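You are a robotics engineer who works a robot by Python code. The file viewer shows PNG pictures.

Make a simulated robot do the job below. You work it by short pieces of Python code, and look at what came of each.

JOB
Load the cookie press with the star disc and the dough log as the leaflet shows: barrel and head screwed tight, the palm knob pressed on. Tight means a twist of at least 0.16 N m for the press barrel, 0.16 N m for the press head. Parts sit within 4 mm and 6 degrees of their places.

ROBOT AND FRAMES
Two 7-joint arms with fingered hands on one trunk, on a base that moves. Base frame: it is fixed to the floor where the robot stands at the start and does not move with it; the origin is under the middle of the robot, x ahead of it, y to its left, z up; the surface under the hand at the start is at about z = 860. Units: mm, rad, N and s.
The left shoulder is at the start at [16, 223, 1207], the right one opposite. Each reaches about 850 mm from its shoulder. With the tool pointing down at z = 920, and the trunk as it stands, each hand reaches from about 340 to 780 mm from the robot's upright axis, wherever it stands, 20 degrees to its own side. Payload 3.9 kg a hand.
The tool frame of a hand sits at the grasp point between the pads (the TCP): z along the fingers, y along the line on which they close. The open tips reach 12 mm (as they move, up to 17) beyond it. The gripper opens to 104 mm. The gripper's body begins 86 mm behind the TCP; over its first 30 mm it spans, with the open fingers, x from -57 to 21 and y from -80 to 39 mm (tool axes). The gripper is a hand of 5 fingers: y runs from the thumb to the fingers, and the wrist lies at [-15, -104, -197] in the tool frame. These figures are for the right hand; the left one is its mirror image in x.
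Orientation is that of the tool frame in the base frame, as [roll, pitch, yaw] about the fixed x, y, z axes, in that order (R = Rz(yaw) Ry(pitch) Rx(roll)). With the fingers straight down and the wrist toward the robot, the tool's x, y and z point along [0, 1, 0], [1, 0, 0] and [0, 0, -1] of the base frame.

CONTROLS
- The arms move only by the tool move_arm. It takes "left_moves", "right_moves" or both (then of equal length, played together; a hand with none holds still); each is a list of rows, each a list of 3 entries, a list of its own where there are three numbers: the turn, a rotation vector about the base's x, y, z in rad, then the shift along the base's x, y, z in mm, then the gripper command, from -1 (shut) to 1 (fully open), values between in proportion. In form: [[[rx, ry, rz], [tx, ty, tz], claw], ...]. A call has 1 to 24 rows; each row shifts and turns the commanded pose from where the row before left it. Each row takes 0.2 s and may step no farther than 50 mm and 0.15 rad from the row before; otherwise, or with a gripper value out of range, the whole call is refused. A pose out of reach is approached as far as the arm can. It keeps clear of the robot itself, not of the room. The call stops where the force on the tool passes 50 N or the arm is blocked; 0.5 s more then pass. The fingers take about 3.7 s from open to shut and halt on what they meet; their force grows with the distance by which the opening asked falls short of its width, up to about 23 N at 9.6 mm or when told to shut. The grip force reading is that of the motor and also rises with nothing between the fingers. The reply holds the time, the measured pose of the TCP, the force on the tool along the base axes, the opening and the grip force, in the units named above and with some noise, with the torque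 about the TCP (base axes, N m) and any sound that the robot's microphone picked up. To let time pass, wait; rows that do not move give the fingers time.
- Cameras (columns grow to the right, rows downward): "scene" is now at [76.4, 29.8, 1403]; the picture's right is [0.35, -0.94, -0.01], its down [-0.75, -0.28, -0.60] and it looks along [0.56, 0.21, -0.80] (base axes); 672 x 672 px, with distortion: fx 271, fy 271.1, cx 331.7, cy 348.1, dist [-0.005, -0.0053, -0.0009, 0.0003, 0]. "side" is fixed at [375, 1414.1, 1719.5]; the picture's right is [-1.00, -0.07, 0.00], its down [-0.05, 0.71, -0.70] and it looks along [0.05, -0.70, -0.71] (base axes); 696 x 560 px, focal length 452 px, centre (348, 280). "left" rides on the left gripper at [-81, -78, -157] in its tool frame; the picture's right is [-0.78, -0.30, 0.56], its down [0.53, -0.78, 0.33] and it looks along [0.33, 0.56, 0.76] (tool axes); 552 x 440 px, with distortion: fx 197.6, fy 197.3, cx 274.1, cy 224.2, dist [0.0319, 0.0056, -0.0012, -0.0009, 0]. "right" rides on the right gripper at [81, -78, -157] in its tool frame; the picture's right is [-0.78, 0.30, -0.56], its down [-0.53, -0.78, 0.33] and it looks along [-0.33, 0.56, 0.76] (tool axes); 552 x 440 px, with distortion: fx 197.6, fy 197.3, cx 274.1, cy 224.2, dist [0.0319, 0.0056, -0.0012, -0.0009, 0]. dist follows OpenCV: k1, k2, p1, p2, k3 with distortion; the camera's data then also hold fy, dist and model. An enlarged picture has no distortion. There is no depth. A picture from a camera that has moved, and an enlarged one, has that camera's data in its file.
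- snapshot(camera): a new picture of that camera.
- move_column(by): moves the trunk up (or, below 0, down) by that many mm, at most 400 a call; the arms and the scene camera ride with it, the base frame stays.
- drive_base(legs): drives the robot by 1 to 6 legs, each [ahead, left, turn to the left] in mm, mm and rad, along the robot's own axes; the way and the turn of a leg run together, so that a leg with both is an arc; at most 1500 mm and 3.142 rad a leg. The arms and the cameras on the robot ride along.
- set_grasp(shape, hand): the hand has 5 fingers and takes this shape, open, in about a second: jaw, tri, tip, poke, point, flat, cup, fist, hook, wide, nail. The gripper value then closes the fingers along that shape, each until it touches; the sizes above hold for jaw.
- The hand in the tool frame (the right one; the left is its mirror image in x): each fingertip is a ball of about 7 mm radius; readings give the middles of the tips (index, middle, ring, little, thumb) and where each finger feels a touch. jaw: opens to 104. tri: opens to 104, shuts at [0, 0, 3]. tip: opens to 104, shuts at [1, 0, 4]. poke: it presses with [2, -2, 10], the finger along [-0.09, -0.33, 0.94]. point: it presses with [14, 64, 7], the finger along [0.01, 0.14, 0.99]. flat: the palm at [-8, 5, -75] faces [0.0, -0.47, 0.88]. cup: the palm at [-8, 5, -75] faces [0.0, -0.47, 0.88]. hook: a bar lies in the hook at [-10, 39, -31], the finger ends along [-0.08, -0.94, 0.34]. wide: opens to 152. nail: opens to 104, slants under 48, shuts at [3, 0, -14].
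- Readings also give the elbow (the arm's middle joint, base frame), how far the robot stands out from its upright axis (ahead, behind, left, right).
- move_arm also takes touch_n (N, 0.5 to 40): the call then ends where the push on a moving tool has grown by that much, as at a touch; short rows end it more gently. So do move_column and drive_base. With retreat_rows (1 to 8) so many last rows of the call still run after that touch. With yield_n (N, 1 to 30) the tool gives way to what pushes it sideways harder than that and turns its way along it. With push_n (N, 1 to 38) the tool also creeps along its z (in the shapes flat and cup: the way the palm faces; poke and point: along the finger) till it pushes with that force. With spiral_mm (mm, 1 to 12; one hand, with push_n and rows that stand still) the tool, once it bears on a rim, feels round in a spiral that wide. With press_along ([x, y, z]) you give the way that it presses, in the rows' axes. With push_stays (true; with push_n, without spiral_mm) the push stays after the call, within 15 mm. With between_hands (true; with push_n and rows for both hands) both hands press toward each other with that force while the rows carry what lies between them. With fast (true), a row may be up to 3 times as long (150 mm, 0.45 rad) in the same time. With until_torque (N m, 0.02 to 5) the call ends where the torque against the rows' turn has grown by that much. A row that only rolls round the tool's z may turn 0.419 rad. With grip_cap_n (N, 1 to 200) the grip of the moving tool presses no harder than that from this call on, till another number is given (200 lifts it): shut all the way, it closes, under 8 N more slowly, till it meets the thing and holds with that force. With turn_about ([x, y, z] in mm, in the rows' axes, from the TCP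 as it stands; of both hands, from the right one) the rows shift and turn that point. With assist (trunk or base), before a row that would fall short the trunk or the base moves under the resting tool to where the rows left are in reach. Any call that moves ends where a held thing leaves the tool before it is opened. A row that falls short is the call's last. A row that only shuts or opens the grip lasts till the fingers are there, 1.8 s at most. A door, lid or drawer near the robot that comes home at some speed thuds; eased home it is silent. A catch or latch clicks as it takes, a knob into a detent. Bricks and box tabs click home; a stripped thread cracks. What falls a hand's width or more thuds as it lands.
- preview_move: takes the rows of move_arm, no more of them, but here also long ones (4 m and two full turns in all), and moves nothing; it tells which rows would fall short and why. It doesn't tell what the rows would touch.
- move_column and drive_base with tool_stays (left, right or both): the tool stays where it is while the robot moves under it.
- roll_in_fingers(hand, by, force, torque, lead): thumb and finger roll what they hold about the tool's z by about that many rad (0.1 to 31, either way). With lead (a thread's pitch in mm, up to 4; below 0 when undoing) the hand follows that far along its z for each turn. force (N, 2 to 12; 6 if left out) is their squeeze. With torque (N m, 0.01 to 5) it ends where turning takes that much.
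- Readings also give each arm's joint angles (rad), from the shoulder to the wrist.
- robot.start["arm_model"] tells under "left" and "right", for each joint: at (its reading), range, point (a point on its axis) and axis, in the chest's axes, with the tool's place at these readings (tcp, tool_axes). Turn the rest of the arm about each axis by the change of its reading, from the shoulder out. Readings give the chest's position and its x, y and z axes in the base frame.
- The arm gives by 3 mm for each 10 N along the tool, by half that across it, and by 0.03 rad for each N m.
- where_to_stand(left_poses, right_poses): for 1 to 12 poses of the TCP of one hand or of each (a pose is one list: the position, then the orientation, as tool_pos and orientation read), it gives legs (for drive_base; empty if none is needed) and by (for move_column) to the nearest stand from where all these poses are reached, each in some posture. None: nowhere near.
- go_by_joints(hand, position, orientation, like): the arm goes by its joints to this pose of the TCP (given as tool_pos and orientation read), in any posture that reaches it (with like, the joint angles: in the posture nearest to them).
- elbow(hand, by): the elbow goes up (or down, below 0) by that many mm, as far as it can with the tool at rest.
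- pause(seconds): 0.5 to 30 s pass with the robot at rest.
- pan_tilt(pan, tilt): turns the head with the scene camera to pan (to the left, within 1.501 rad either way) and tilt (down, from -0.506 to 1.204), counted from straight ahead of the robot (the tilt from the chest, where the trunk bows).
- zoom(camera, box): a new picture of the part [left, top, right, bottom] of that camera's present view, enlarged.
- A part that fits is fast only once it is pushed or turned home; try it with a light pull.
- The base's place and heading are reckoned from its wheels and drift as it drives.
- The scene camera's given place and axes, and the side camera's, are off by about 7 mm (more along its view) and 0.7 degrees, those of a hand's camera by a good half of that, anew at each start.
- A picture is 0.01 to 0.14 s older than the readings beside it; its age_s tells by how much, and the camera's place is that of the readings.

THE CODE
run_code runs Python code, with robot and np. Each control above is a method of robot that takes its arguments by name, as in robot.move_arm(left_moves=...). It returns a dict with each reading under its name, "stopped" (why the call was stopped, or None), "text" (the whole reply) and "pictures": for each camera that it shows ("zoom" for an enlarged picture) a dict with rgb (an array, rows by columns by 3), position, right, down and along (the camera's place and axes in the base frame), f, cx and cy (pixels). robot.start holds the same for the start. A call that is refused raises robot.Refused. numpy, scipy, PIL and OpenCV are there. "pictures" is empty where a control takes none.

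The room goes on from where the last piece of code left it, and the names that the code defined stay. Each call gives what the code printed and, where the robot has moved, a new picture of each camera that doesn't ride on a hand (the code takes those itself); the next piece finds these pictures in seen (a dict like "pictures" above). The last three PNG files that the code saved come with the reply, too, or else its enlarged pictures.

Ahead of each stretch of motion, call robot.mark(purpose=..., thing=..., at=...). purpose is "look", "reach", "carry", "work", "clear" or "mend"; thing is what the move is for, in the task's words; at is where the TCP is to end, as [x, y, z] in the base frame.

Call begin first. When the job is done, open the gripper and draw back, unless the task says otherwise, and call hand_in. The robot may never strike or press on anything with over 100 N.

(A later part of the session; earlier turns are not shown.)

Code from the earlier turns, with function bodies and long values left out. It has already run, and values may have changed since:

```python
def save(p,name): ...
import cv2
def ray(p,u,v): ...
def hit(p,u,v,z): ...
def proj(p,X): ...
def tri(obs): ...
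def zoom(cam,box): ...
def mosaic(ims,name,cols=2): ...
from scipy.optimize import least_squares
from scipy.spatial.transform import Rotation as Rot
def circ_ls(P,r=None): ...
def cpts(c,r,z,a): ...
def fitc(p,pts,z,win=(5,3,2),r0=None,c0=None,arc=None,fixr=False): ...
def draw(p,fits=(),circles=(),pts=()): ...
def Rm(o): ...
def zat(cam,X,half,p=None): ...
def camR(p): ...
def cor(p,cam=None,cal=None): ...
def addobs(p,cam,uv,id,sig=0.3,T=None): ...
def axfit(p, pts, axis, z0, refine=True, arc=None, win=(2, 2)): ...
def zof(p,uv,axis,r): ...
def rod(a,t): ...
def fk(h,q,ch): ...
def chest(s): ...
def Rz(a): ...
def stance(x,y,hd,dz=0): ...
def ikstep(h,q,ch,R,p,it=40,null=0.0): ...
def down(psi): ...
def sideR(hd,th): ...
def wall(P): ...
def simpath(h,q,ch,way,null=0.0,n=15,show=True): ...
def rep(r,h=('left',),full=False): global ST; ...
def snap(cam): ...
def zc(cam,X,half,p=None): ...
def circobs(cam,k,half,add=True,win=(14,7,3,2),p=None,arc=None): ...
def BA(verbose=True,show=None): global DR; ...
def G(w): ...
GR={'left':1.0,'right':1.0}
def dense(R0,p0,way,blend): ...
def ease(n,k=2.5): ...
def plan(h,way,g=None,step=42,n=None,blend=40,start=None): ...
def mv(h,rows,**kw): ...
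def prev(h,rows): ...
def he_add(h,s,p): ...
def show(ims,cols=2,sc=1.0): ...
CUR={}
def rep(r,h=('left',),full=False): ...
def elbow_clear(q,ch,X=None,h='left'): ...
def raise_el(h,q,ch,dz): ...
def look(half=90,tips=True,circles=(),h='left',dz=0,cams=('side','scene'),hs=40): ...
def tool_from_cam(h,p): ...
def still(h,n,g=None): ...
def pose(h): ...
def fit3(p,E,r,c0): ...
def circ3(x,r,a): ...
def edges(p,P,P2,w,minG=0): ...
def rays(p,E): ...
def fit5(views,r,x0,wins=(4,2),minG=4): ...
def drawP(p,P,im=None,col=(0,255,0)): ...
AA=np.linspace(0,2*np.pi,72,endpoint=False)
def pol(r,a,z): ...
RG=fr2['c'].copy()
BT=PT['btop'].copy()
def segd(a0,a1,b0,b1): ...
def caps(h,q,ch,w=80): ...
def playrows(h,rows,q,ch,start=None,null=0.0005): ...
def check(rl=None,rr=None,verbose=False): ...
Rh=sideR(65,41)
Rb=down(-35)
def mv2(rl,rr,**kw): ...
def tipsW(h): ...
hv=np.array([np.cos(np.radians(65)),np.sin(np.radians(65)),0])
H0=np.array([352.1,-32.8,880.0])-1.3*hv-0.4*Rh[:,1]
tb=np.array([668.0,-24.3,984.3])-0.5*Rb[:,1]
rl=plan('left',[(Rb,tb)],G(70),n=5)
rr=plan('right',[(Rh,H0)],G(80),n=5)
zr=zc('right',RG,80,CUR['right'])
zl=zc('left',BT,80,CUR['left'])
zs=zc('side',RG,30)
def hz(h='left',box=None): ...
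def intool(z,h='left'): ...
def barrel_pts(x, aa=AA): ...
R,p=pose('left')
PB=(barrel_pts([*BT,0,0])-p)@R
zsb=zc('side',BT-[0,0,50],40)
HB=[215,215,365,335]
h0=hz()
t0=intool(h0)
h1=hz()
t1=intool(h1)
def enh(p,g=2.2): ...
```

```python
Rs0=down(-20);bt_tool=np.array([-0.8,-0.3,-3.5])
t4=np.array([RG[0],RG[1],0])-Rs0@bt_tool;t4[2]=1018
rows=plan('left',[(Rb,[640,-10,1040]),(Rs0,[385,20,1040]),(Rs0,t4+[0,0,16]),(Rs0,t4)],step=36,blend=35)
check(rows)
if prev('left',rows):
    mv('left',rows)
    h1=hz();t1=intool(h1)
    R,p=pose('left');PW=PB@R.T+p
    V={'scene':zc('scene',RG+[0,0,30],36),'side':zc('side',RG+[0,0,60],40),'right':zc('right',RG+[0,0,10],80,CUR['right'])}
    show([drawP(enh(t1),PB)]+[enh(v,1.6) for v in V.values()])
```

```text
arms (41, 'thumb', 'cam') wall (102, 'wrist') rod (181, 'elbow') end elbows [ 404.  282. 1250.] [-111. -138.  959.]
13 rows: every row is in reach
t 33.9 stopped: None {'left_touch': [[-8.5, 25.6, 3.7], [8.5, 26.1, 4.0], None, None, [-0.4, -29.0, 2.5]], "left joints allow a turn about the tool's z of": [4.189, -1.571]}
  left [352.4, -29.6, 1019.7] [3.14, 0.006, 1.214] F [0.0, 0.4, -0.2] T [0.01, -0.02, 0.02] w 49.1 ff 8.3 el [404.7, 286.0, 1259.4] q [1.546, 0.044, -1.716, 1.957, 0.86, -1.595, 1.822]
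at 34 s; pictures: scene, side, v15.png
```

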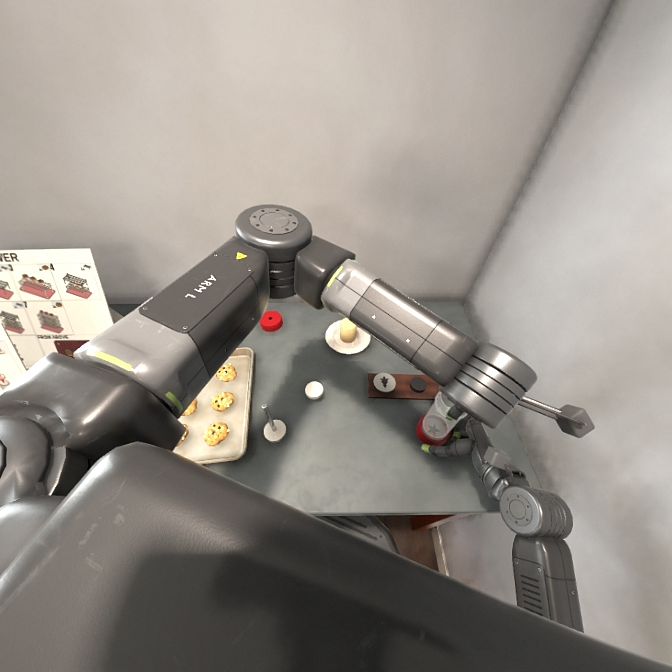

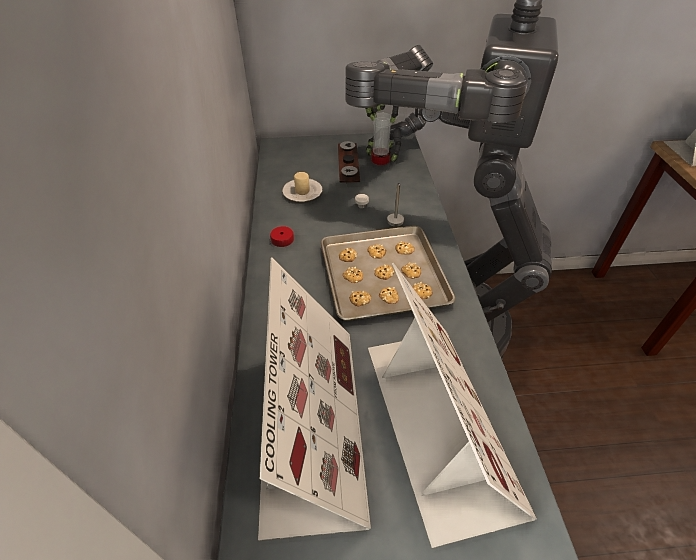

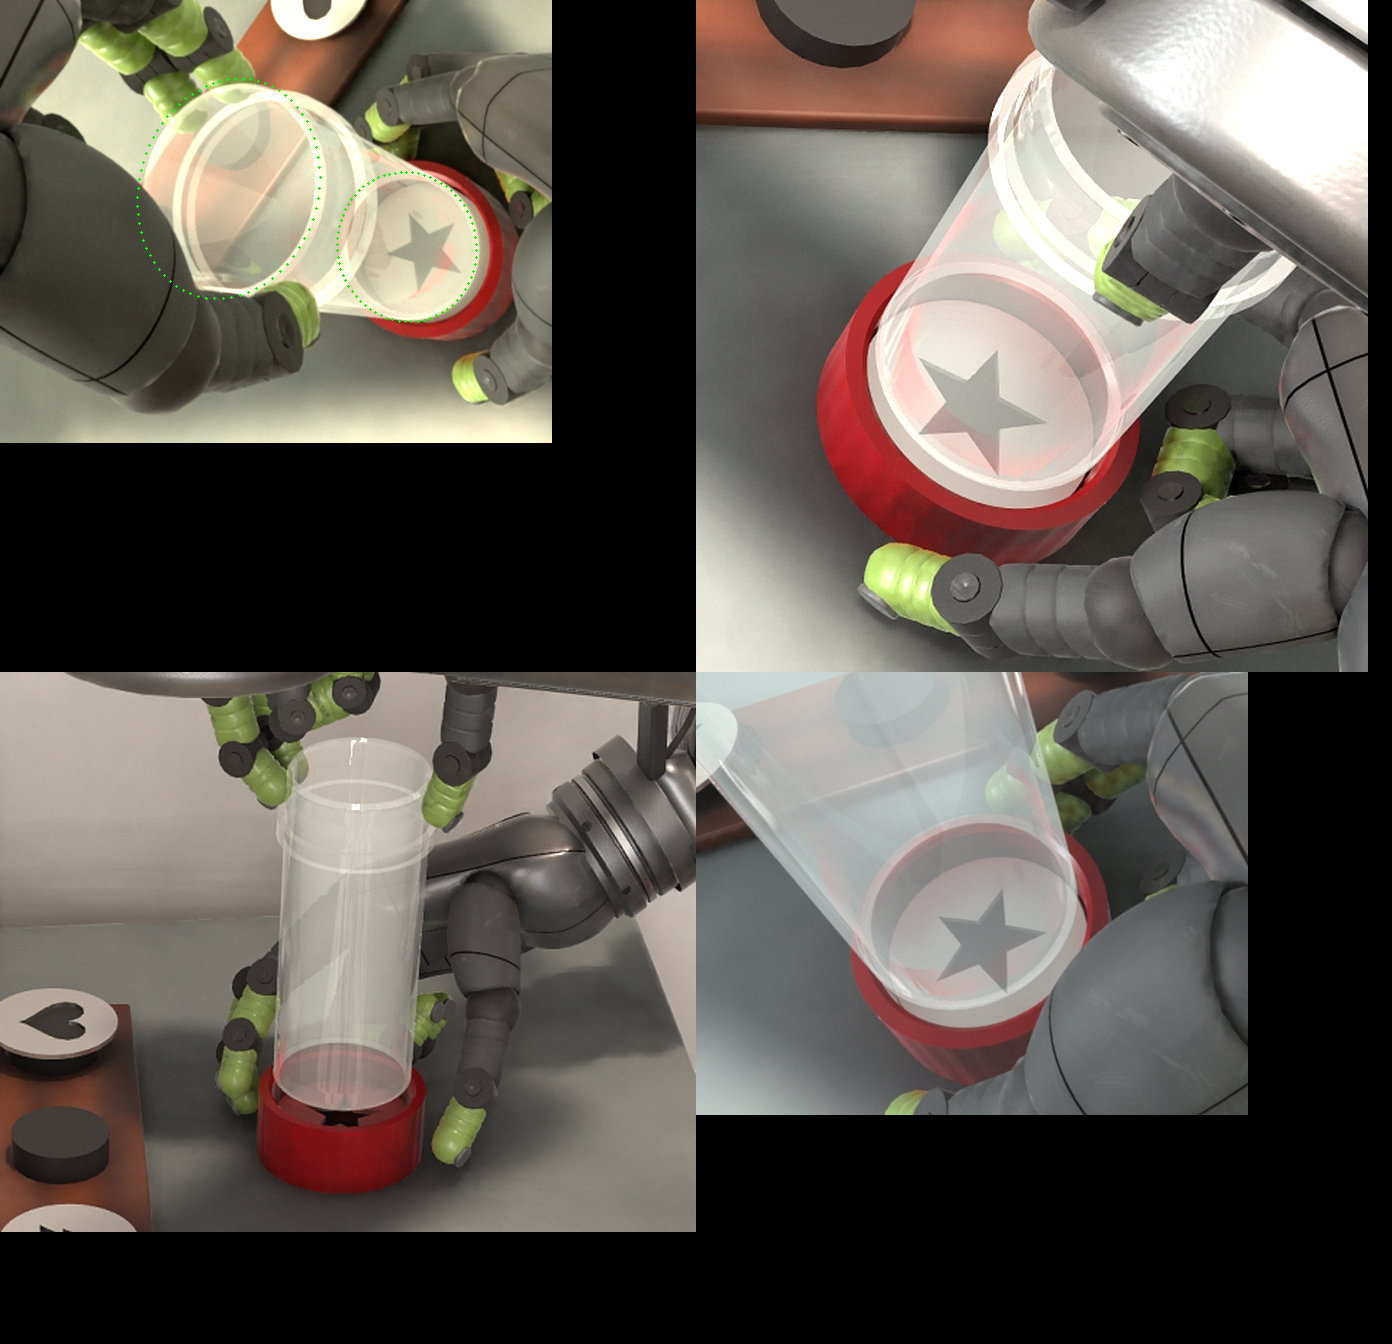

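```python
def reg_ring(p,c=None,arc=None,win=(6,3,2)):
    c=RG if c is None else c
    a=np.linspace(0,2*np.pi,180,endpoint=False);cc=np.array(c,float)
    for w in win:
        E=edges(p,cpts(cc,34,cc[2],a),cpts(cc,34,cc[2],a+1e-3),w,6)
        xy,_,f=circ_ls([hit(p,u_,v_,cc[2]) for u_,v_ in E],34);cc[:2]=xy
    q=dict(p);q['position']=p['position']+(c-cc);print(' ring in',p['cam'],(cc-c).round(1),(np.abs(f)<.4).sum());return q
def axis_of(x): return Rot.from_rotvec([x[2],x[3],0]).as_matrix()[:,2]
def sil(p,x,z0,r,ss):
    n=axis_of(x);c=np.array([x[0],x[1],z0]);v=np.array(p['position'])-c;v-=n*(v@n);D_=np.linalg.norm(v);e1=v/D_;e2=np.cross(n,e1);k=r/D_
    return [c+np.outer(ss,n)+r*(k*e1+s*np.sqrt(1-k*k)*e2) for s in(1,-1)]
def fitcyl(views,x0,z0,r,wins=(6,3,2),minG=3,freer=True,tiltsig=0.05):
    x=np.array([*x0,r],float)
    def f(x,Es):
        n=axis_of(x);c=np.array([x[0],x[1],z0]);out=[]
        for (p,_),E in zip(views,Es):
            if len(E)==0: continue
            m=np.cross(rays(p,E),n);m/=np.linalg.norm(m,axis=1)[:,None];out.append(np.abs(m@(c-p['position']))-x[4])
        return np.concatenate(out+[[(x[4]-r)*(0.2 if freer else 20)],(x[2:4]-x0[2:4])/tiltsig*.1])
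    for w in wins:
        Es=[]
        for p,(s0,s1) in views:
            ss=np.linspace(s0,s1,30);Es.append(np.concatenate([edges(p,a,b,w,minG) for a,b in zip(sil(p,x,z0,x[4],ss),sil(p,x,z0,x[4],ss+.1))]))
        o=least_squares(f,x,args=(Es,),loss='soft_l1' if w>3 else 'cauchy',f_scale=.2,x_scale=[1,1,.01,.01,1]);x=o.x
    print(' cyl',x[:2].round(2),'tilt deg',np.degrees(x[2:4]).round(2),'r',x[4].round(2),'inl',(np.abs(o.fun)<.4).sum(),len(o.fun))
    return x,Es
def drawE(p,E):
    im=np.ascontiguousarray(p['rgb']).copy()
    for a,b in E: cv2.circle(im,(int(round(a)),int(round(b))),1,(0,0,255),-1)
    return im
Vr={k:reg_ring(v) for k,v in V.items()}
vs=[(Vr['scene'],(3,85)),(Vr['side'],(3,95)),(Vr['right'],(3,55))]
x,Es=fitcyl(vs,np.array([RG[0]-.3,RG[1]+2,0,0]),895,28,wins=(8,4,2));print(x[:2]-RG[:2])
PBw=circ3(np.array([x[0],x[1],895,x[2],x[3]]),x[4],AA)
show([drawP(p,PBw,drawE(p,E)) for (p,_),E in zip(vs,Es)])
```

```text
ring in scene [-0. -0.  0.] 99
 ring in side [-0.4 -0.5  0. ] 73
 ring in right [-0.   1.5  0. ] 76
 cyl [352.06 -32.21] tilt deg [-0.77 -0.37] r 28.01 inl 178 178
[0.49729392 0.61305229]
at 34 s; pictures: v16.png
```

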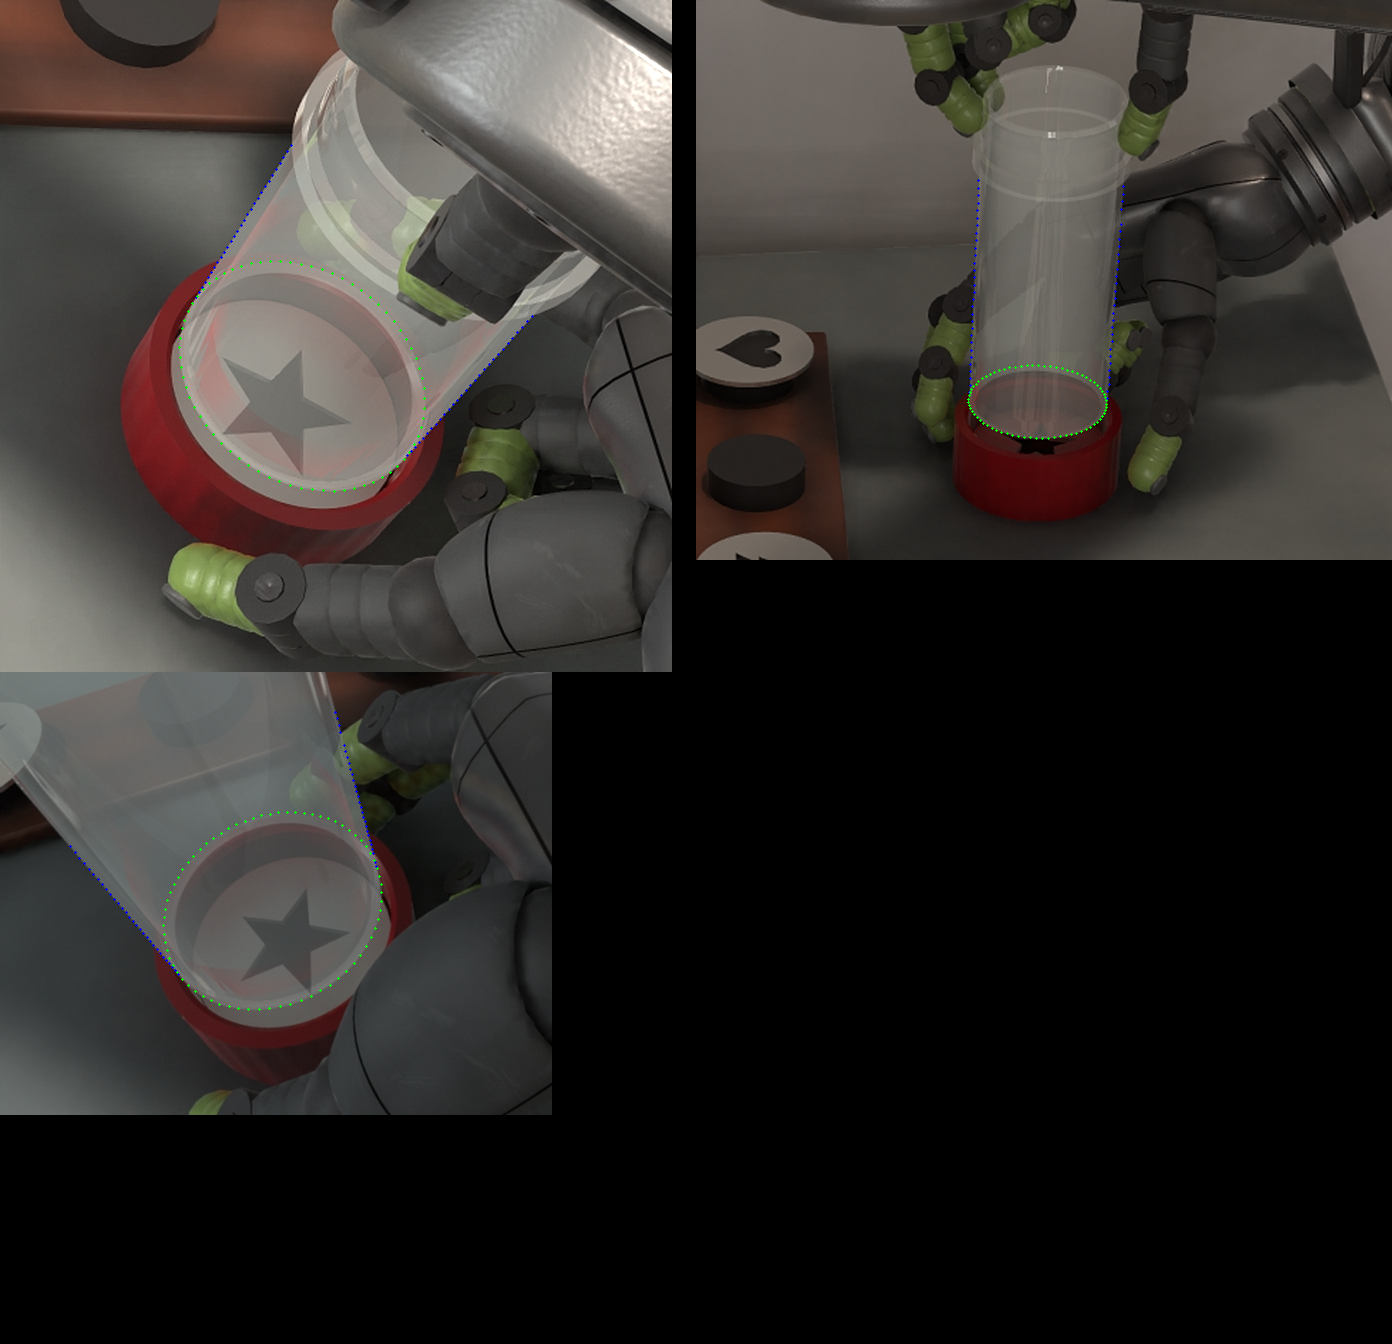

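```python
g=GR['left']
robot.mark(purpose='carry',thing='press barrel',at=[352.5,-32,1004])
rows=[[[0.0134,0.0065,0],[0.3,-2.3,-2],g]]+[[[0,0,0],[0,0,-3],g]]*2+[[[0,0,0],[0,0,-2],g]]*6
mv('left',rows,touch_n=2.5);print(pose('left')[1])
def views3(dz=30):
    return {'scene':zc('scene',RG+[0,0,dz],36),'side':zc('side',RG+[0,0,dz+25],40),'right':zc('right',RG+[0,0,10],80,CUR['right'])}
V=views3();t1=intool(hz());show([drawP(t1,PB)]+list(V.values()))
```

```text
t 35.6 stopped: stopped in row 6 (left hand): the force on the tool changed by as much as was asked; the commanded pose now lies on the row's line, as far along as the tool got {'left_touch': [[-7.9, 25.7, 3.5], [7.4, 25.9, 4.2], None, None, [-0.4, -29.6, 3.0]], "left joints allow a turn about the tool's z of": [4.189, -1.571], 'stopped in row 6 (left hand)': "the force on the tool changed by as much as was asked; the commanded pose now lies on the row's line, as far along as the tool got"}
  left [352.8, -32.3, 1008.6] [-3.134, -0.006, 1.22] F [0.5, -0.1, 0.7] T [0.01, 0.0, 0.05] w 48.8 ff 7.9 el [403.6, 279.9, 1254.3] q [1.529, 0.031, -1.73, 1.93, 0.853, -1.592, 1.815]
[ 353.55575662  -32.59178216 1009.02995177]
at 36 s; pictures: scene, side, v17.png
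```

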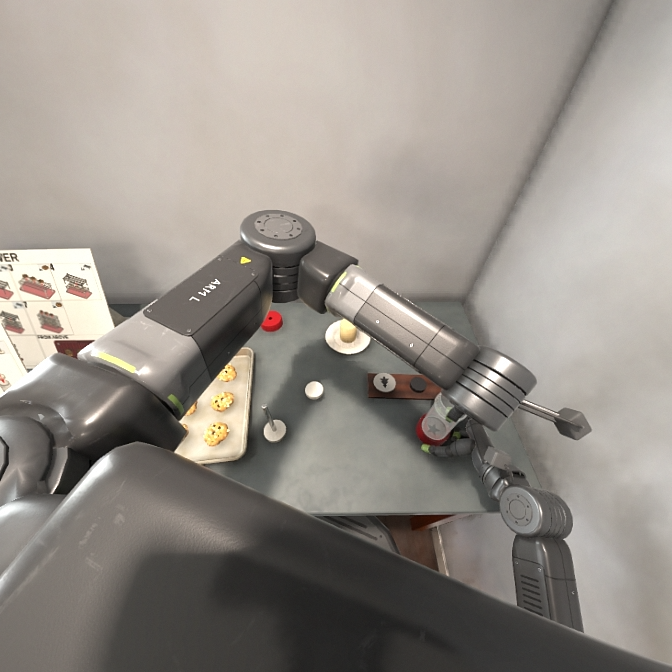

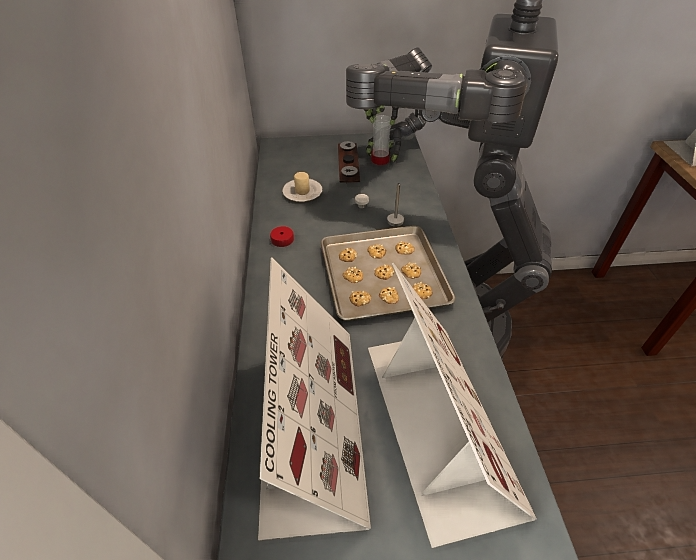

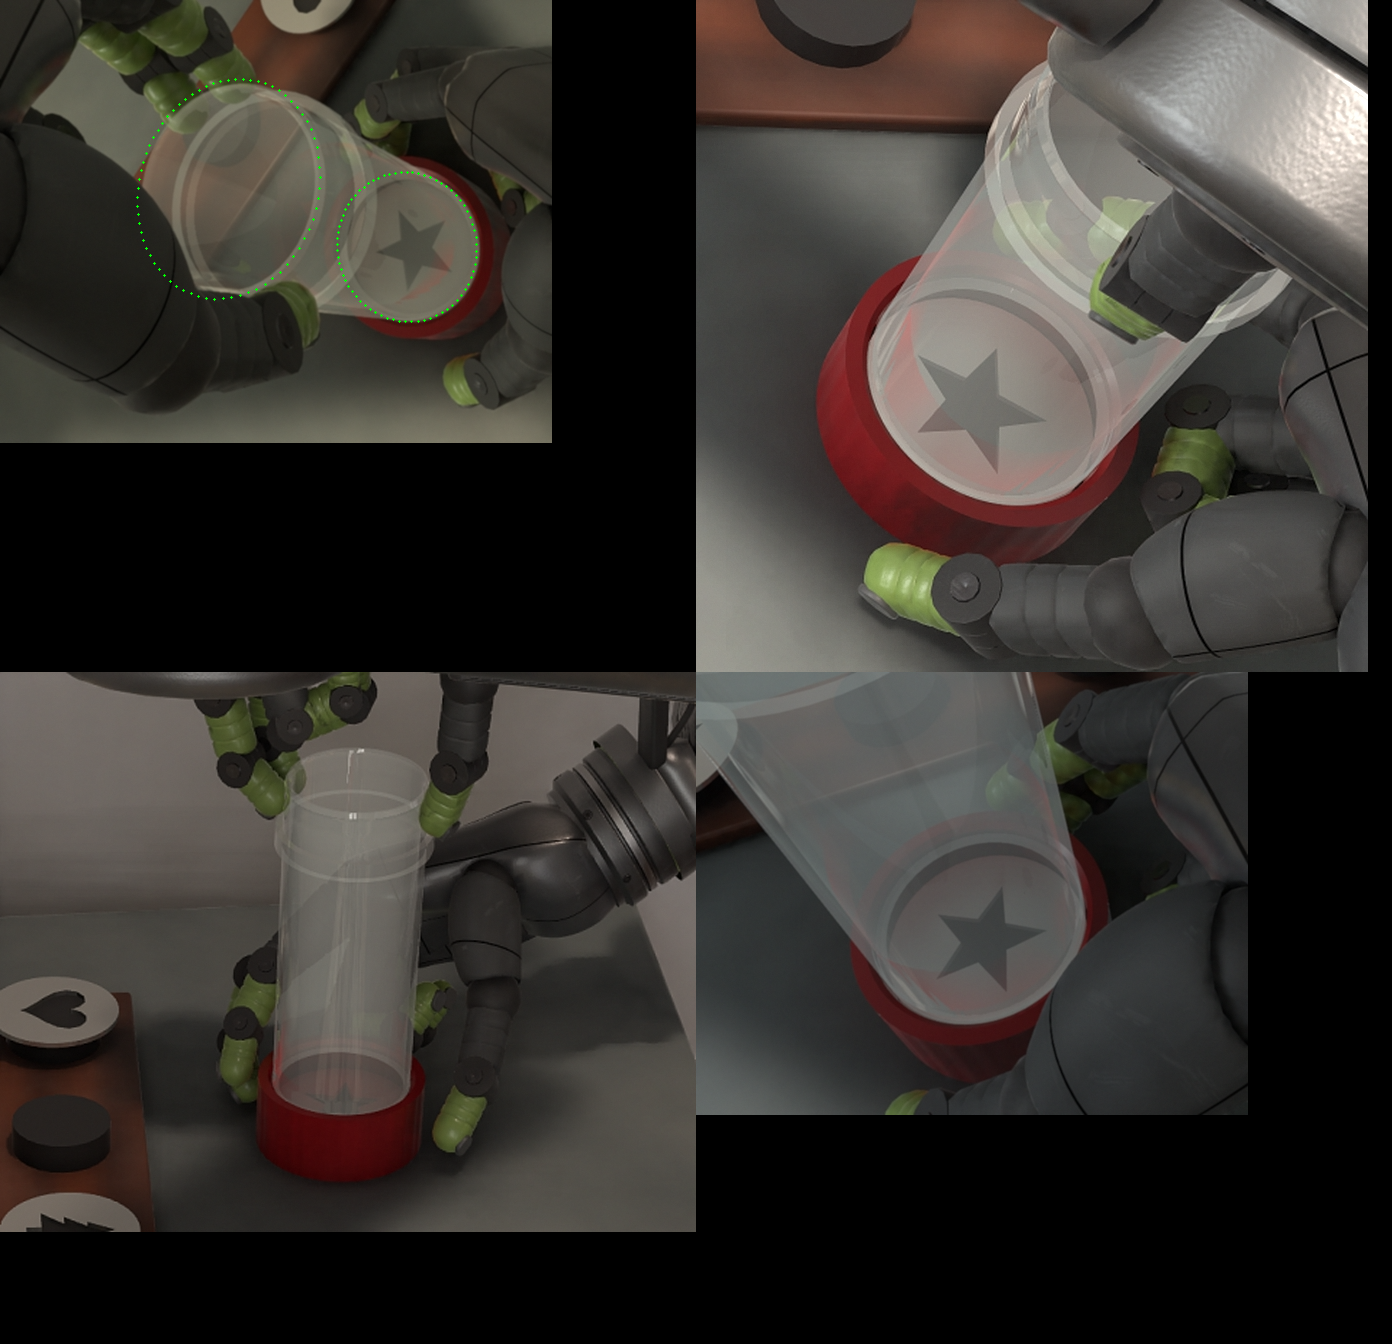

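```python
robot.mark(purpose='reach',thing='ring',at=H0.round(1).tolist())
mv('right',[[[0,0,0],[0.3,0.3,0.6],G(70)]]+still('right',1,G(50)),grip_cap_n=10);print(ST['right_fingertips'],ST['left_wrist_force'])
def turn(total,step=0.25,g=None,h='left',k=1.6):
    n=1
    while np.diff(np.r_[0,ease(n,k)]).max()*abs(total)>step: n+=1
    return [[[0,0,float(-total*d)],[0,0,0],GR[h] if g is None else g] for d in np.diff(np.r_[0,ease(n,k)])]
rows=turn(3.6);check(rows,verbose=True);prev('left',rows)
V=views3();t1=intool(hz());show([drawP(t1,PB)]+[draw(v,circles=[(RG,34)]) for v in V.values()])
```

```text
t 37.2 stopped: None {'left_touch': [[-8.3, 25.9, 3.2], [7.7, 25.9, 3.5], None, None, [-0.2, -28.5, 3.4]], 'right_touch': [[7.8, 34.1, 3.2], [-8.7, 35.3, 3.9], None, None, [-0.2, -32.4, 2.7]], "right joints allow a turn about the tool's z of": [0.698, -0.524]}
  right [349.0, -32.6, 878.6] [3.141, -0.855, 1.136] F [0.8, 0.4, 0.0] T [0.01, 0.0, -0.04] w 62.8 ff 10.0 el [-110.6, -123.9, 960.1] q [-0.332, 0.23, -0.106, 2.128, 0.607, -0.819, 0.595]
[[8.2, 39.1, 3.8], [-9.1, 40.4, 4.2], [-25.1, -6.5, -62.9], [-36.6, -7.5, -67.0], [-0.5, -37.5, 3.2]] [0.1, 0.7, 0.3]
0 48 ('thumb', 'cam') 104 wrist 201 elbow
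1 58 ('thumb', 'cam') 104 wrist 206 elbow
2 53 ('fing', 'palm') 104 wrist 213 elbow
3 46 ('fing', 'palm') 104 wrist 221 elbow
4 42 ('fing', 'palm') 104 wrist 229 upper
5 38 ('fing', 'palm') 104 wrist 232 upper
6 35 ('fing', 'palm') 104 wrist 222 upper
7 34 ('fing', 'palm') 104 wrist 202 elbow
8 29 ('fing', 'cam') 103 wrist 188 elbow
9 23 ('fing', 'cam') 103 wrist 181 elbow
10 20 ('fing', 'cam') 103 wrist 180 elbow
11 23 ('fing', 'cam') 103 wrist 184 elbow
12 31 ('fing', 'cam') 103 wrist 192 elbow
13 29 ('curl', 'cam') 103 wrist 203 elbow
14 28 ('curl', 'cam') 103 wrist 219 elbow
15 29 ('curl', 'cam') 103 wrist 227 upper
arms (20, 'fing', 'cam') wall (103, 'wrist') rod (180, 'elbow') end elbows [ 354.  175. 1261.] [-113. -139.  961.]
16 rows: every row is in reach
at 37 s; pictures: scene, side, v18.png
```

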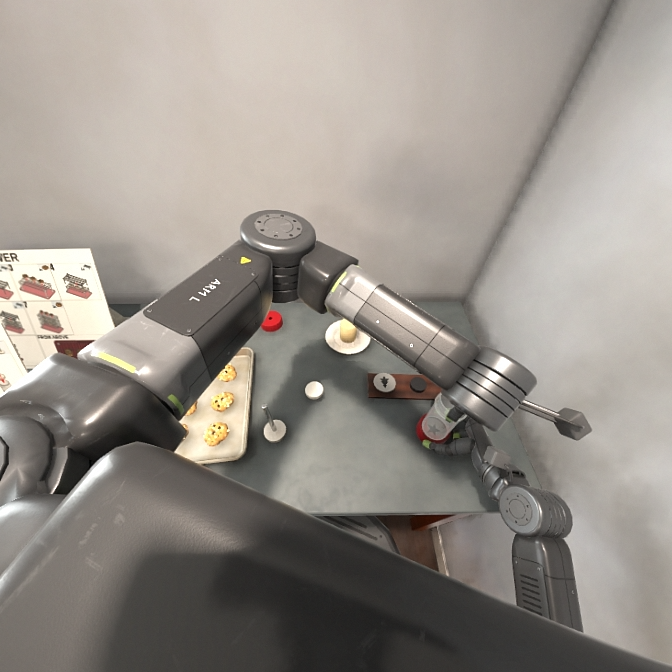

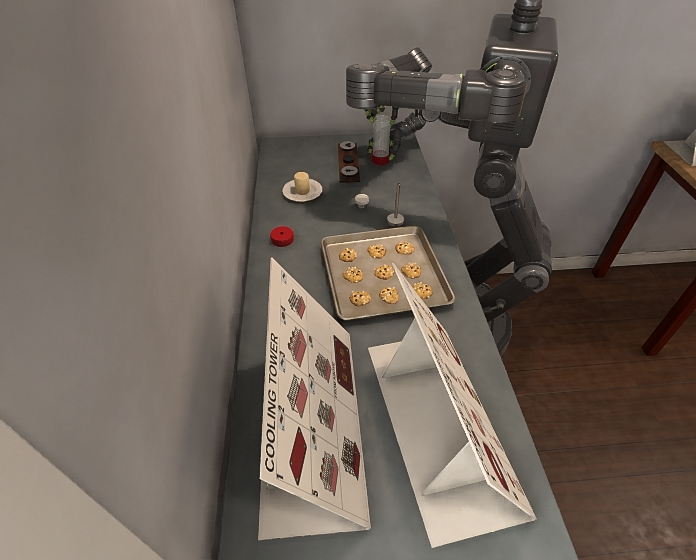

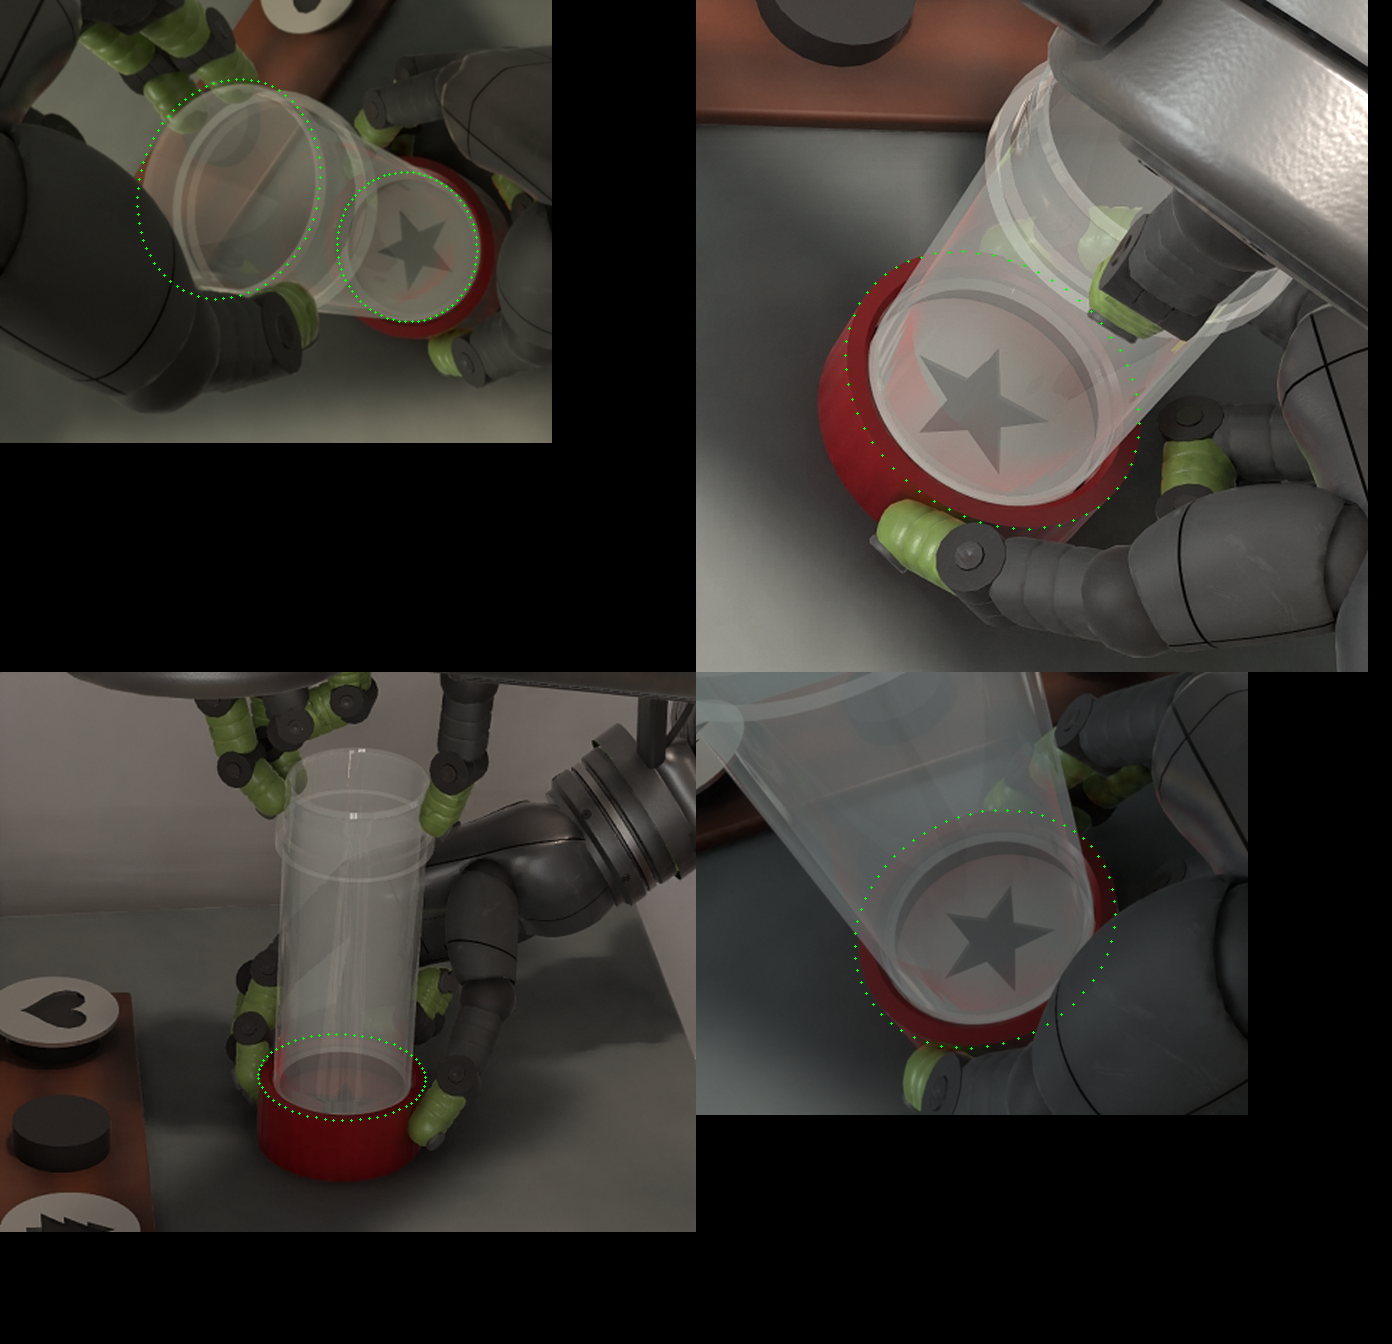

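```python
SB=[358,100,404,137]
def sidetop(): z=zoom('side',SB);z['cam']='side';return cor(z)
st0=sidetop()
robot.mark(purpose='work',thing='press barrel',at=[352.5,-32.5,1001])
mv('left',turn(3.2),push_n=3,until_torque=0.12);print(pose('left')[1],ST['right_ft_torque'],ST['right_wrist_force'])
V=views3();t1=intool(hz());st1=sidetop();show([drawP(t1,PB),V['scene'],st0,st1])
```

```text
t 40.5 stopped: None {'left_touch': [[-8.1, 25.6, 3.6], [8.2, 25.4, 3.8], None, None, [-0.8, -27.4, 3.0]], 'right_touch': [[7.3, 34.5, 3.1], [-7.4, 34.7, 3.6], None, None, [-0.6, -32.6, 1.6]], "left joints allow a turn about the tool's z of": [1.047, -4.712]}
  left [352.8, -32.7, 1007.7] [-3.134, -0.006, -1.979] F [-1.7, 0.8, 1.7] T [0.04, 0.07, 0.03] w 48.6 ff 7.9 el [373.2, 212.1, 1224.4] q [1.431, -0.199, -1.564, 0.984, 1.99, -1.85, -2.073]
[ 351.80034298  -32.82854781 1006.97437229] [0.0, 0.01, -0.05] [1.5, -0.2, 0.2]
at 41 s; pictures: scene, side, v19.png
```

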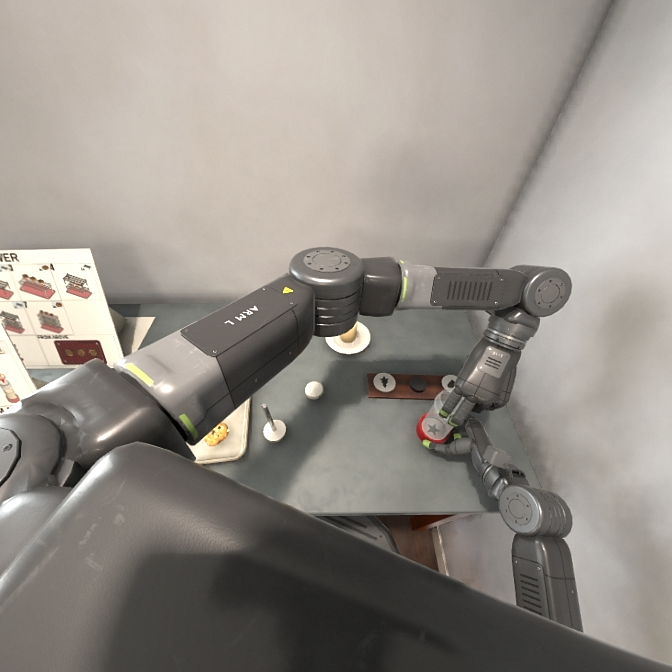

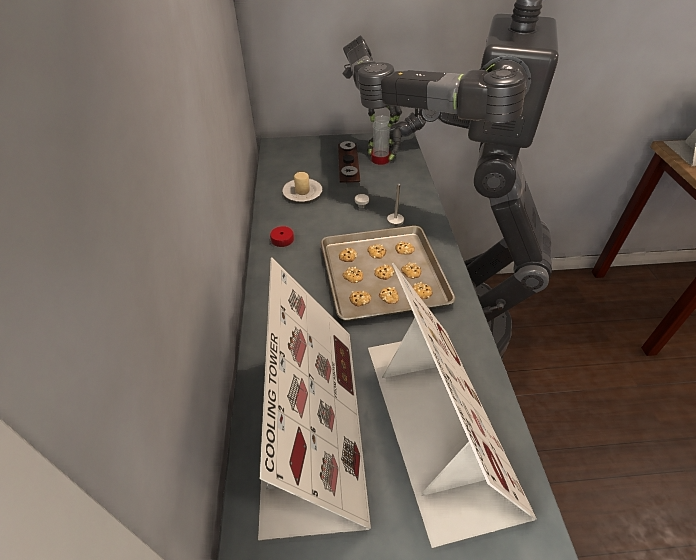

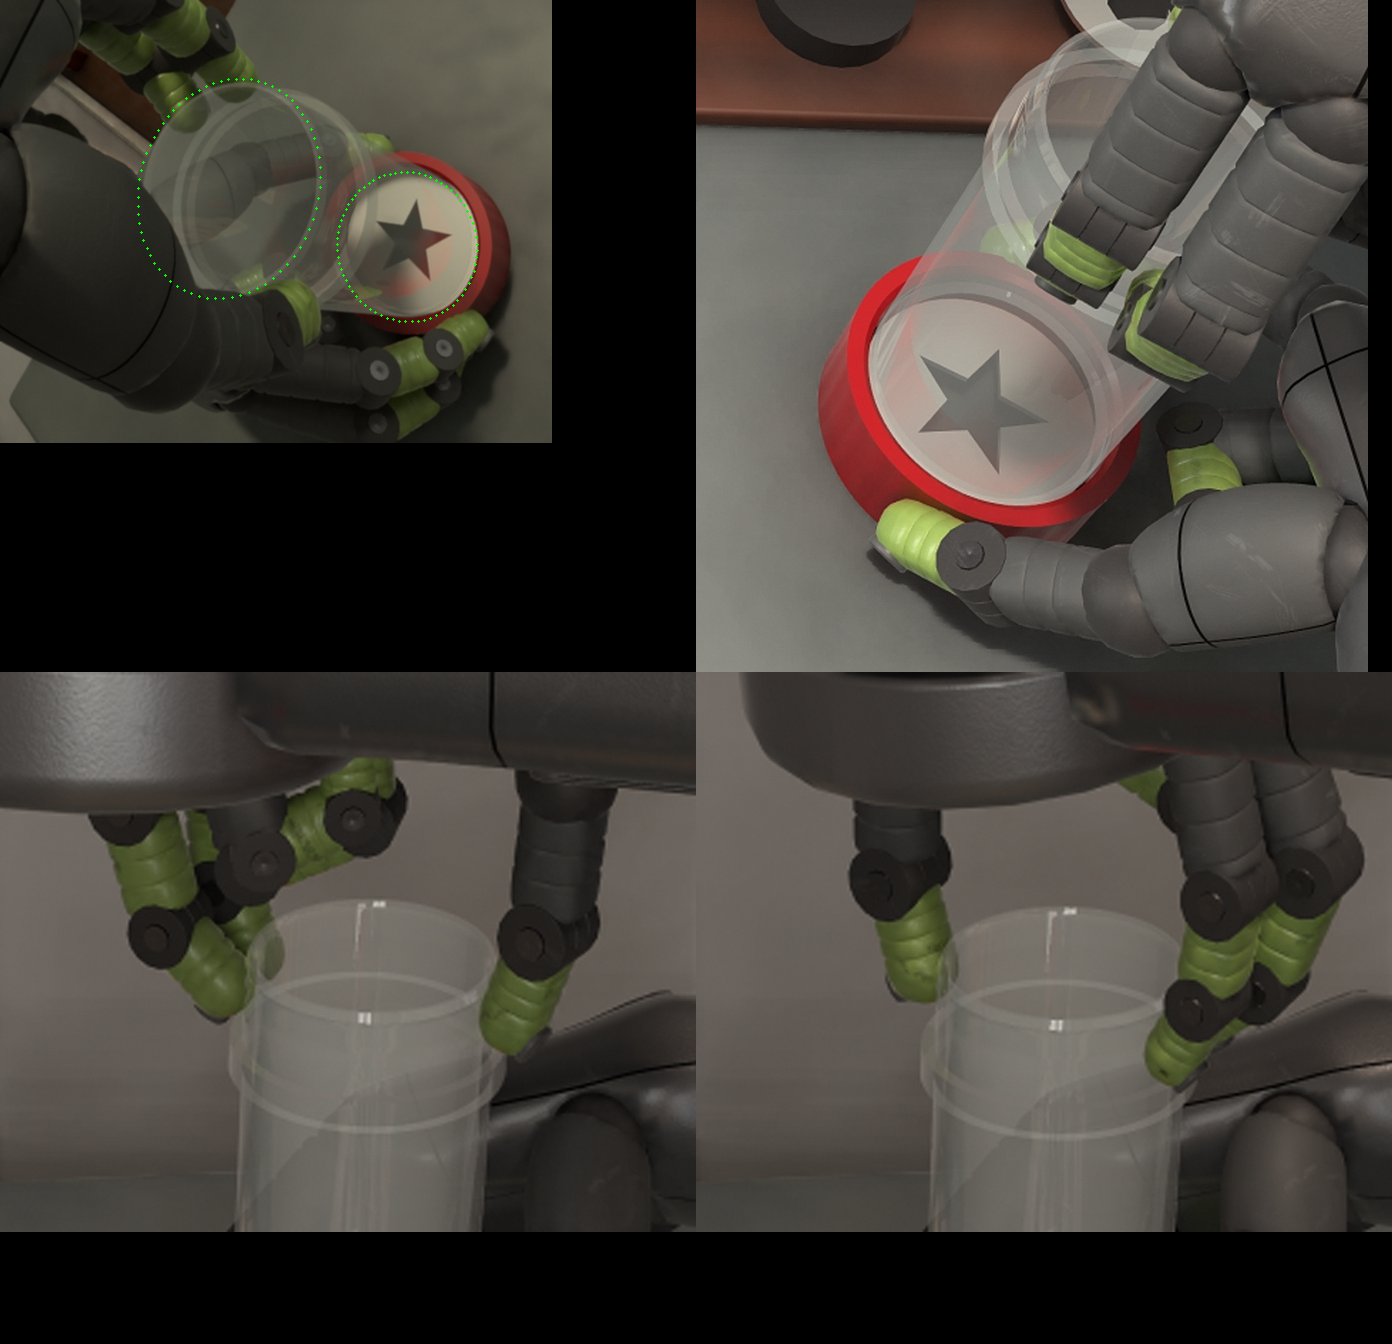

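```python
back=still('left',1,G(67))+turn(-4.2,0.41,G(67))
check(back)
if prev('left',back):
    mv('left',back);print(pose('left')[1])
    t1=intool(hz());st1=sidetop();show([drawP(t1,PB),st1])
```

```text
arms (19, 'fing', 'cam') wall (103, 'wrist') rod (167, 'elbow') end elbows [ 364.  191. 1282.] [-113. -137.  960.]
13 rows: every row is in reach
t 44.8 stopped: None {'right_touch': [[8.4, 33.4, 3.3], [-8.1, 35.1, 3.6], None, None, [0.2, -32.3, 1.9]], "left joints allow a turn about the tool's z of": [2.269, -0.524]}
  left [353.6, -32.4, 1006.5] [-3.133, -0.008, 2.219] F [-0.4, -0.1, -0.6] T [0.01, 0.01, -0.01] w 68.2 ff 0.0 el [371.5, 199.5, 1245.0] q [1.503, -0.237, -1.702, 1.532, 1.197, -2.012, 2.594]
[ 353.38544793  -32.25485124 1005.70272568]
at 45 s; pictures: scene, side, v20.png
```

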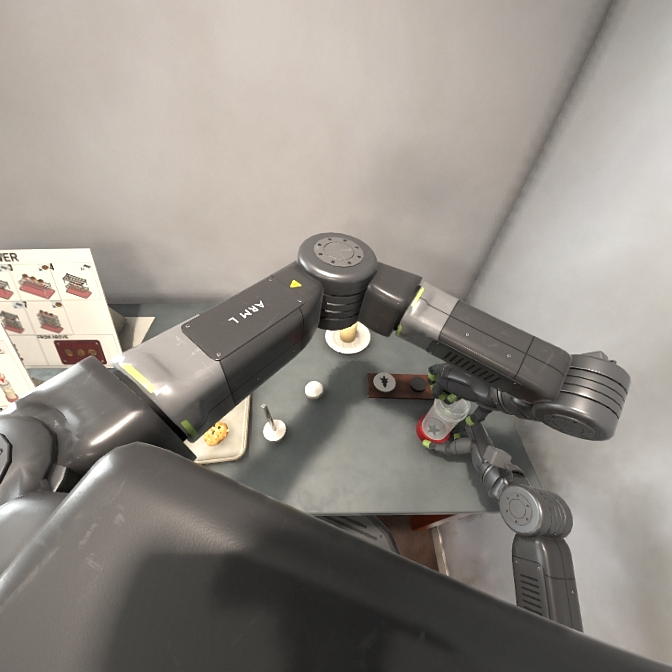

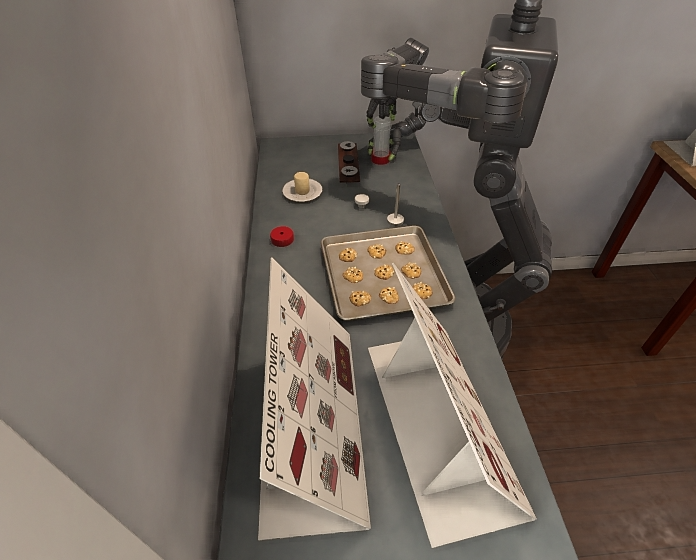

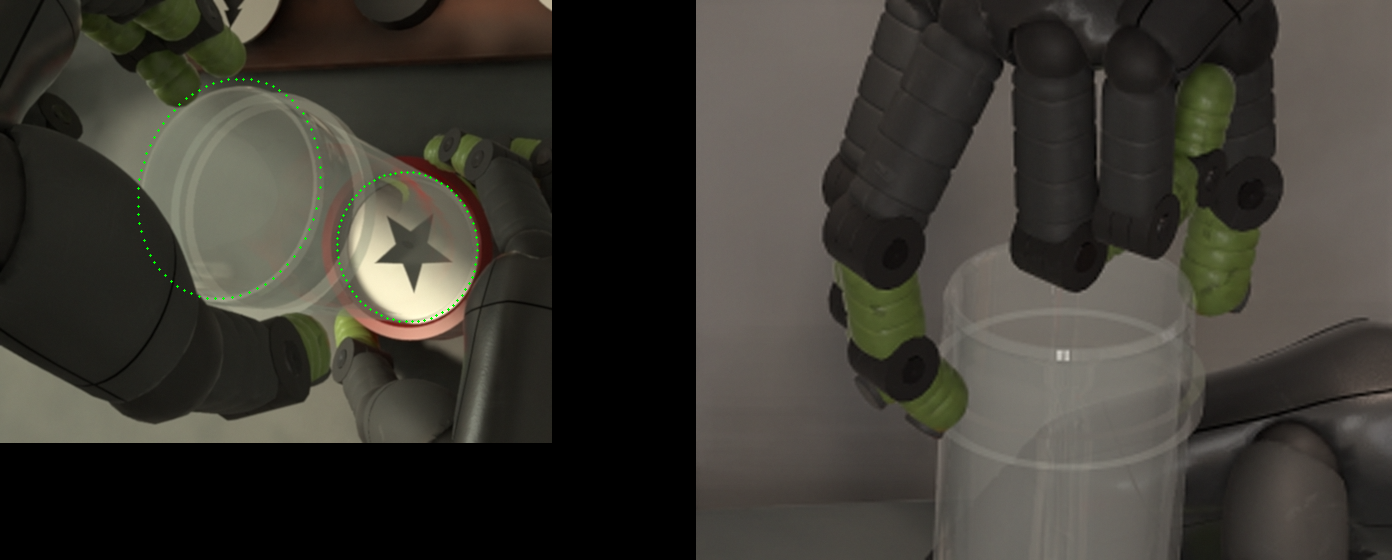

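```python
mv('left',[[[0,0,0],[-0.8,-0.2,0],G(58)]]+still('left',1,G(42)))
rows=turn(4.2,0.26)
if prev('left',rows):
    mv('left',rows,push_n=3,until_torque=0.12);print(pose('left')[1],ST['right_ft_torque'],ST['right_wrist_force'])
    V=views3();t1=intool(hz());st1=sidetop();show([drawP(t1,PB),V['scene'],V['right'],st1])
```

```text
t 46.4 stopped: None {'left_touch': [[-5.8, 27.4, 4.3], [7.0, 26.7, 3.6], None, None, [0.5, -27.2, 2.8]], 'right_touch': [[8.2, 34.0, 3.1], [-7.7, 34.8, 5.7], None, None, [-0.1, -32.3, 1.1]], "left joints allow a turn about the tool's z of": [2.269, -0.524]}
  left [351.2, -32.3, 1007.7] [-3.134, -0.007, 2.218] F [-0.4, -0.6, 0.4] T [-0.02, 0.02, 0.0] w 49.9 ff 8.0 el [372.0, 196.6, 1240.2] q [1.501, -0.239, -1.702, 1.532, 1.197, -2.014, 2.595]
18 rows: every row is in reach
t 50.5 stopped: None {'left_touch': [[-6.7, 28.2, 4.2], [7.4, 27.5, 4.5], None, None, [-0.3, -27.6, 3.1]], 'right_touch': [[7.7, 34.3, 3.1], [-7.7, 34.9, 4.9], None, None, [-0.6, -32.5, 2.4]], "left joints allow a turn about the tool's z of": [1.047, -4.712]}
  left [350.6, -31.9, 1002.4] [-3.132, -0.007, -1.977] F [0.6, 0.0, 2.4] T [-0.01, -0.01, 0.05] w 49.6 ff 8.1 el [376.3, 211.1, 1227.6] q [1.445, -0.197, -1.6, 0.99, 2.021, -1.826, -2.082]
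[ 350.24979349  -30.96424562 1002.83495541] [-0.02, -0.02, -0.02] [-0.6, 0.5, 0.1]
at 50 s; pictures: scene, side, v21.png
```

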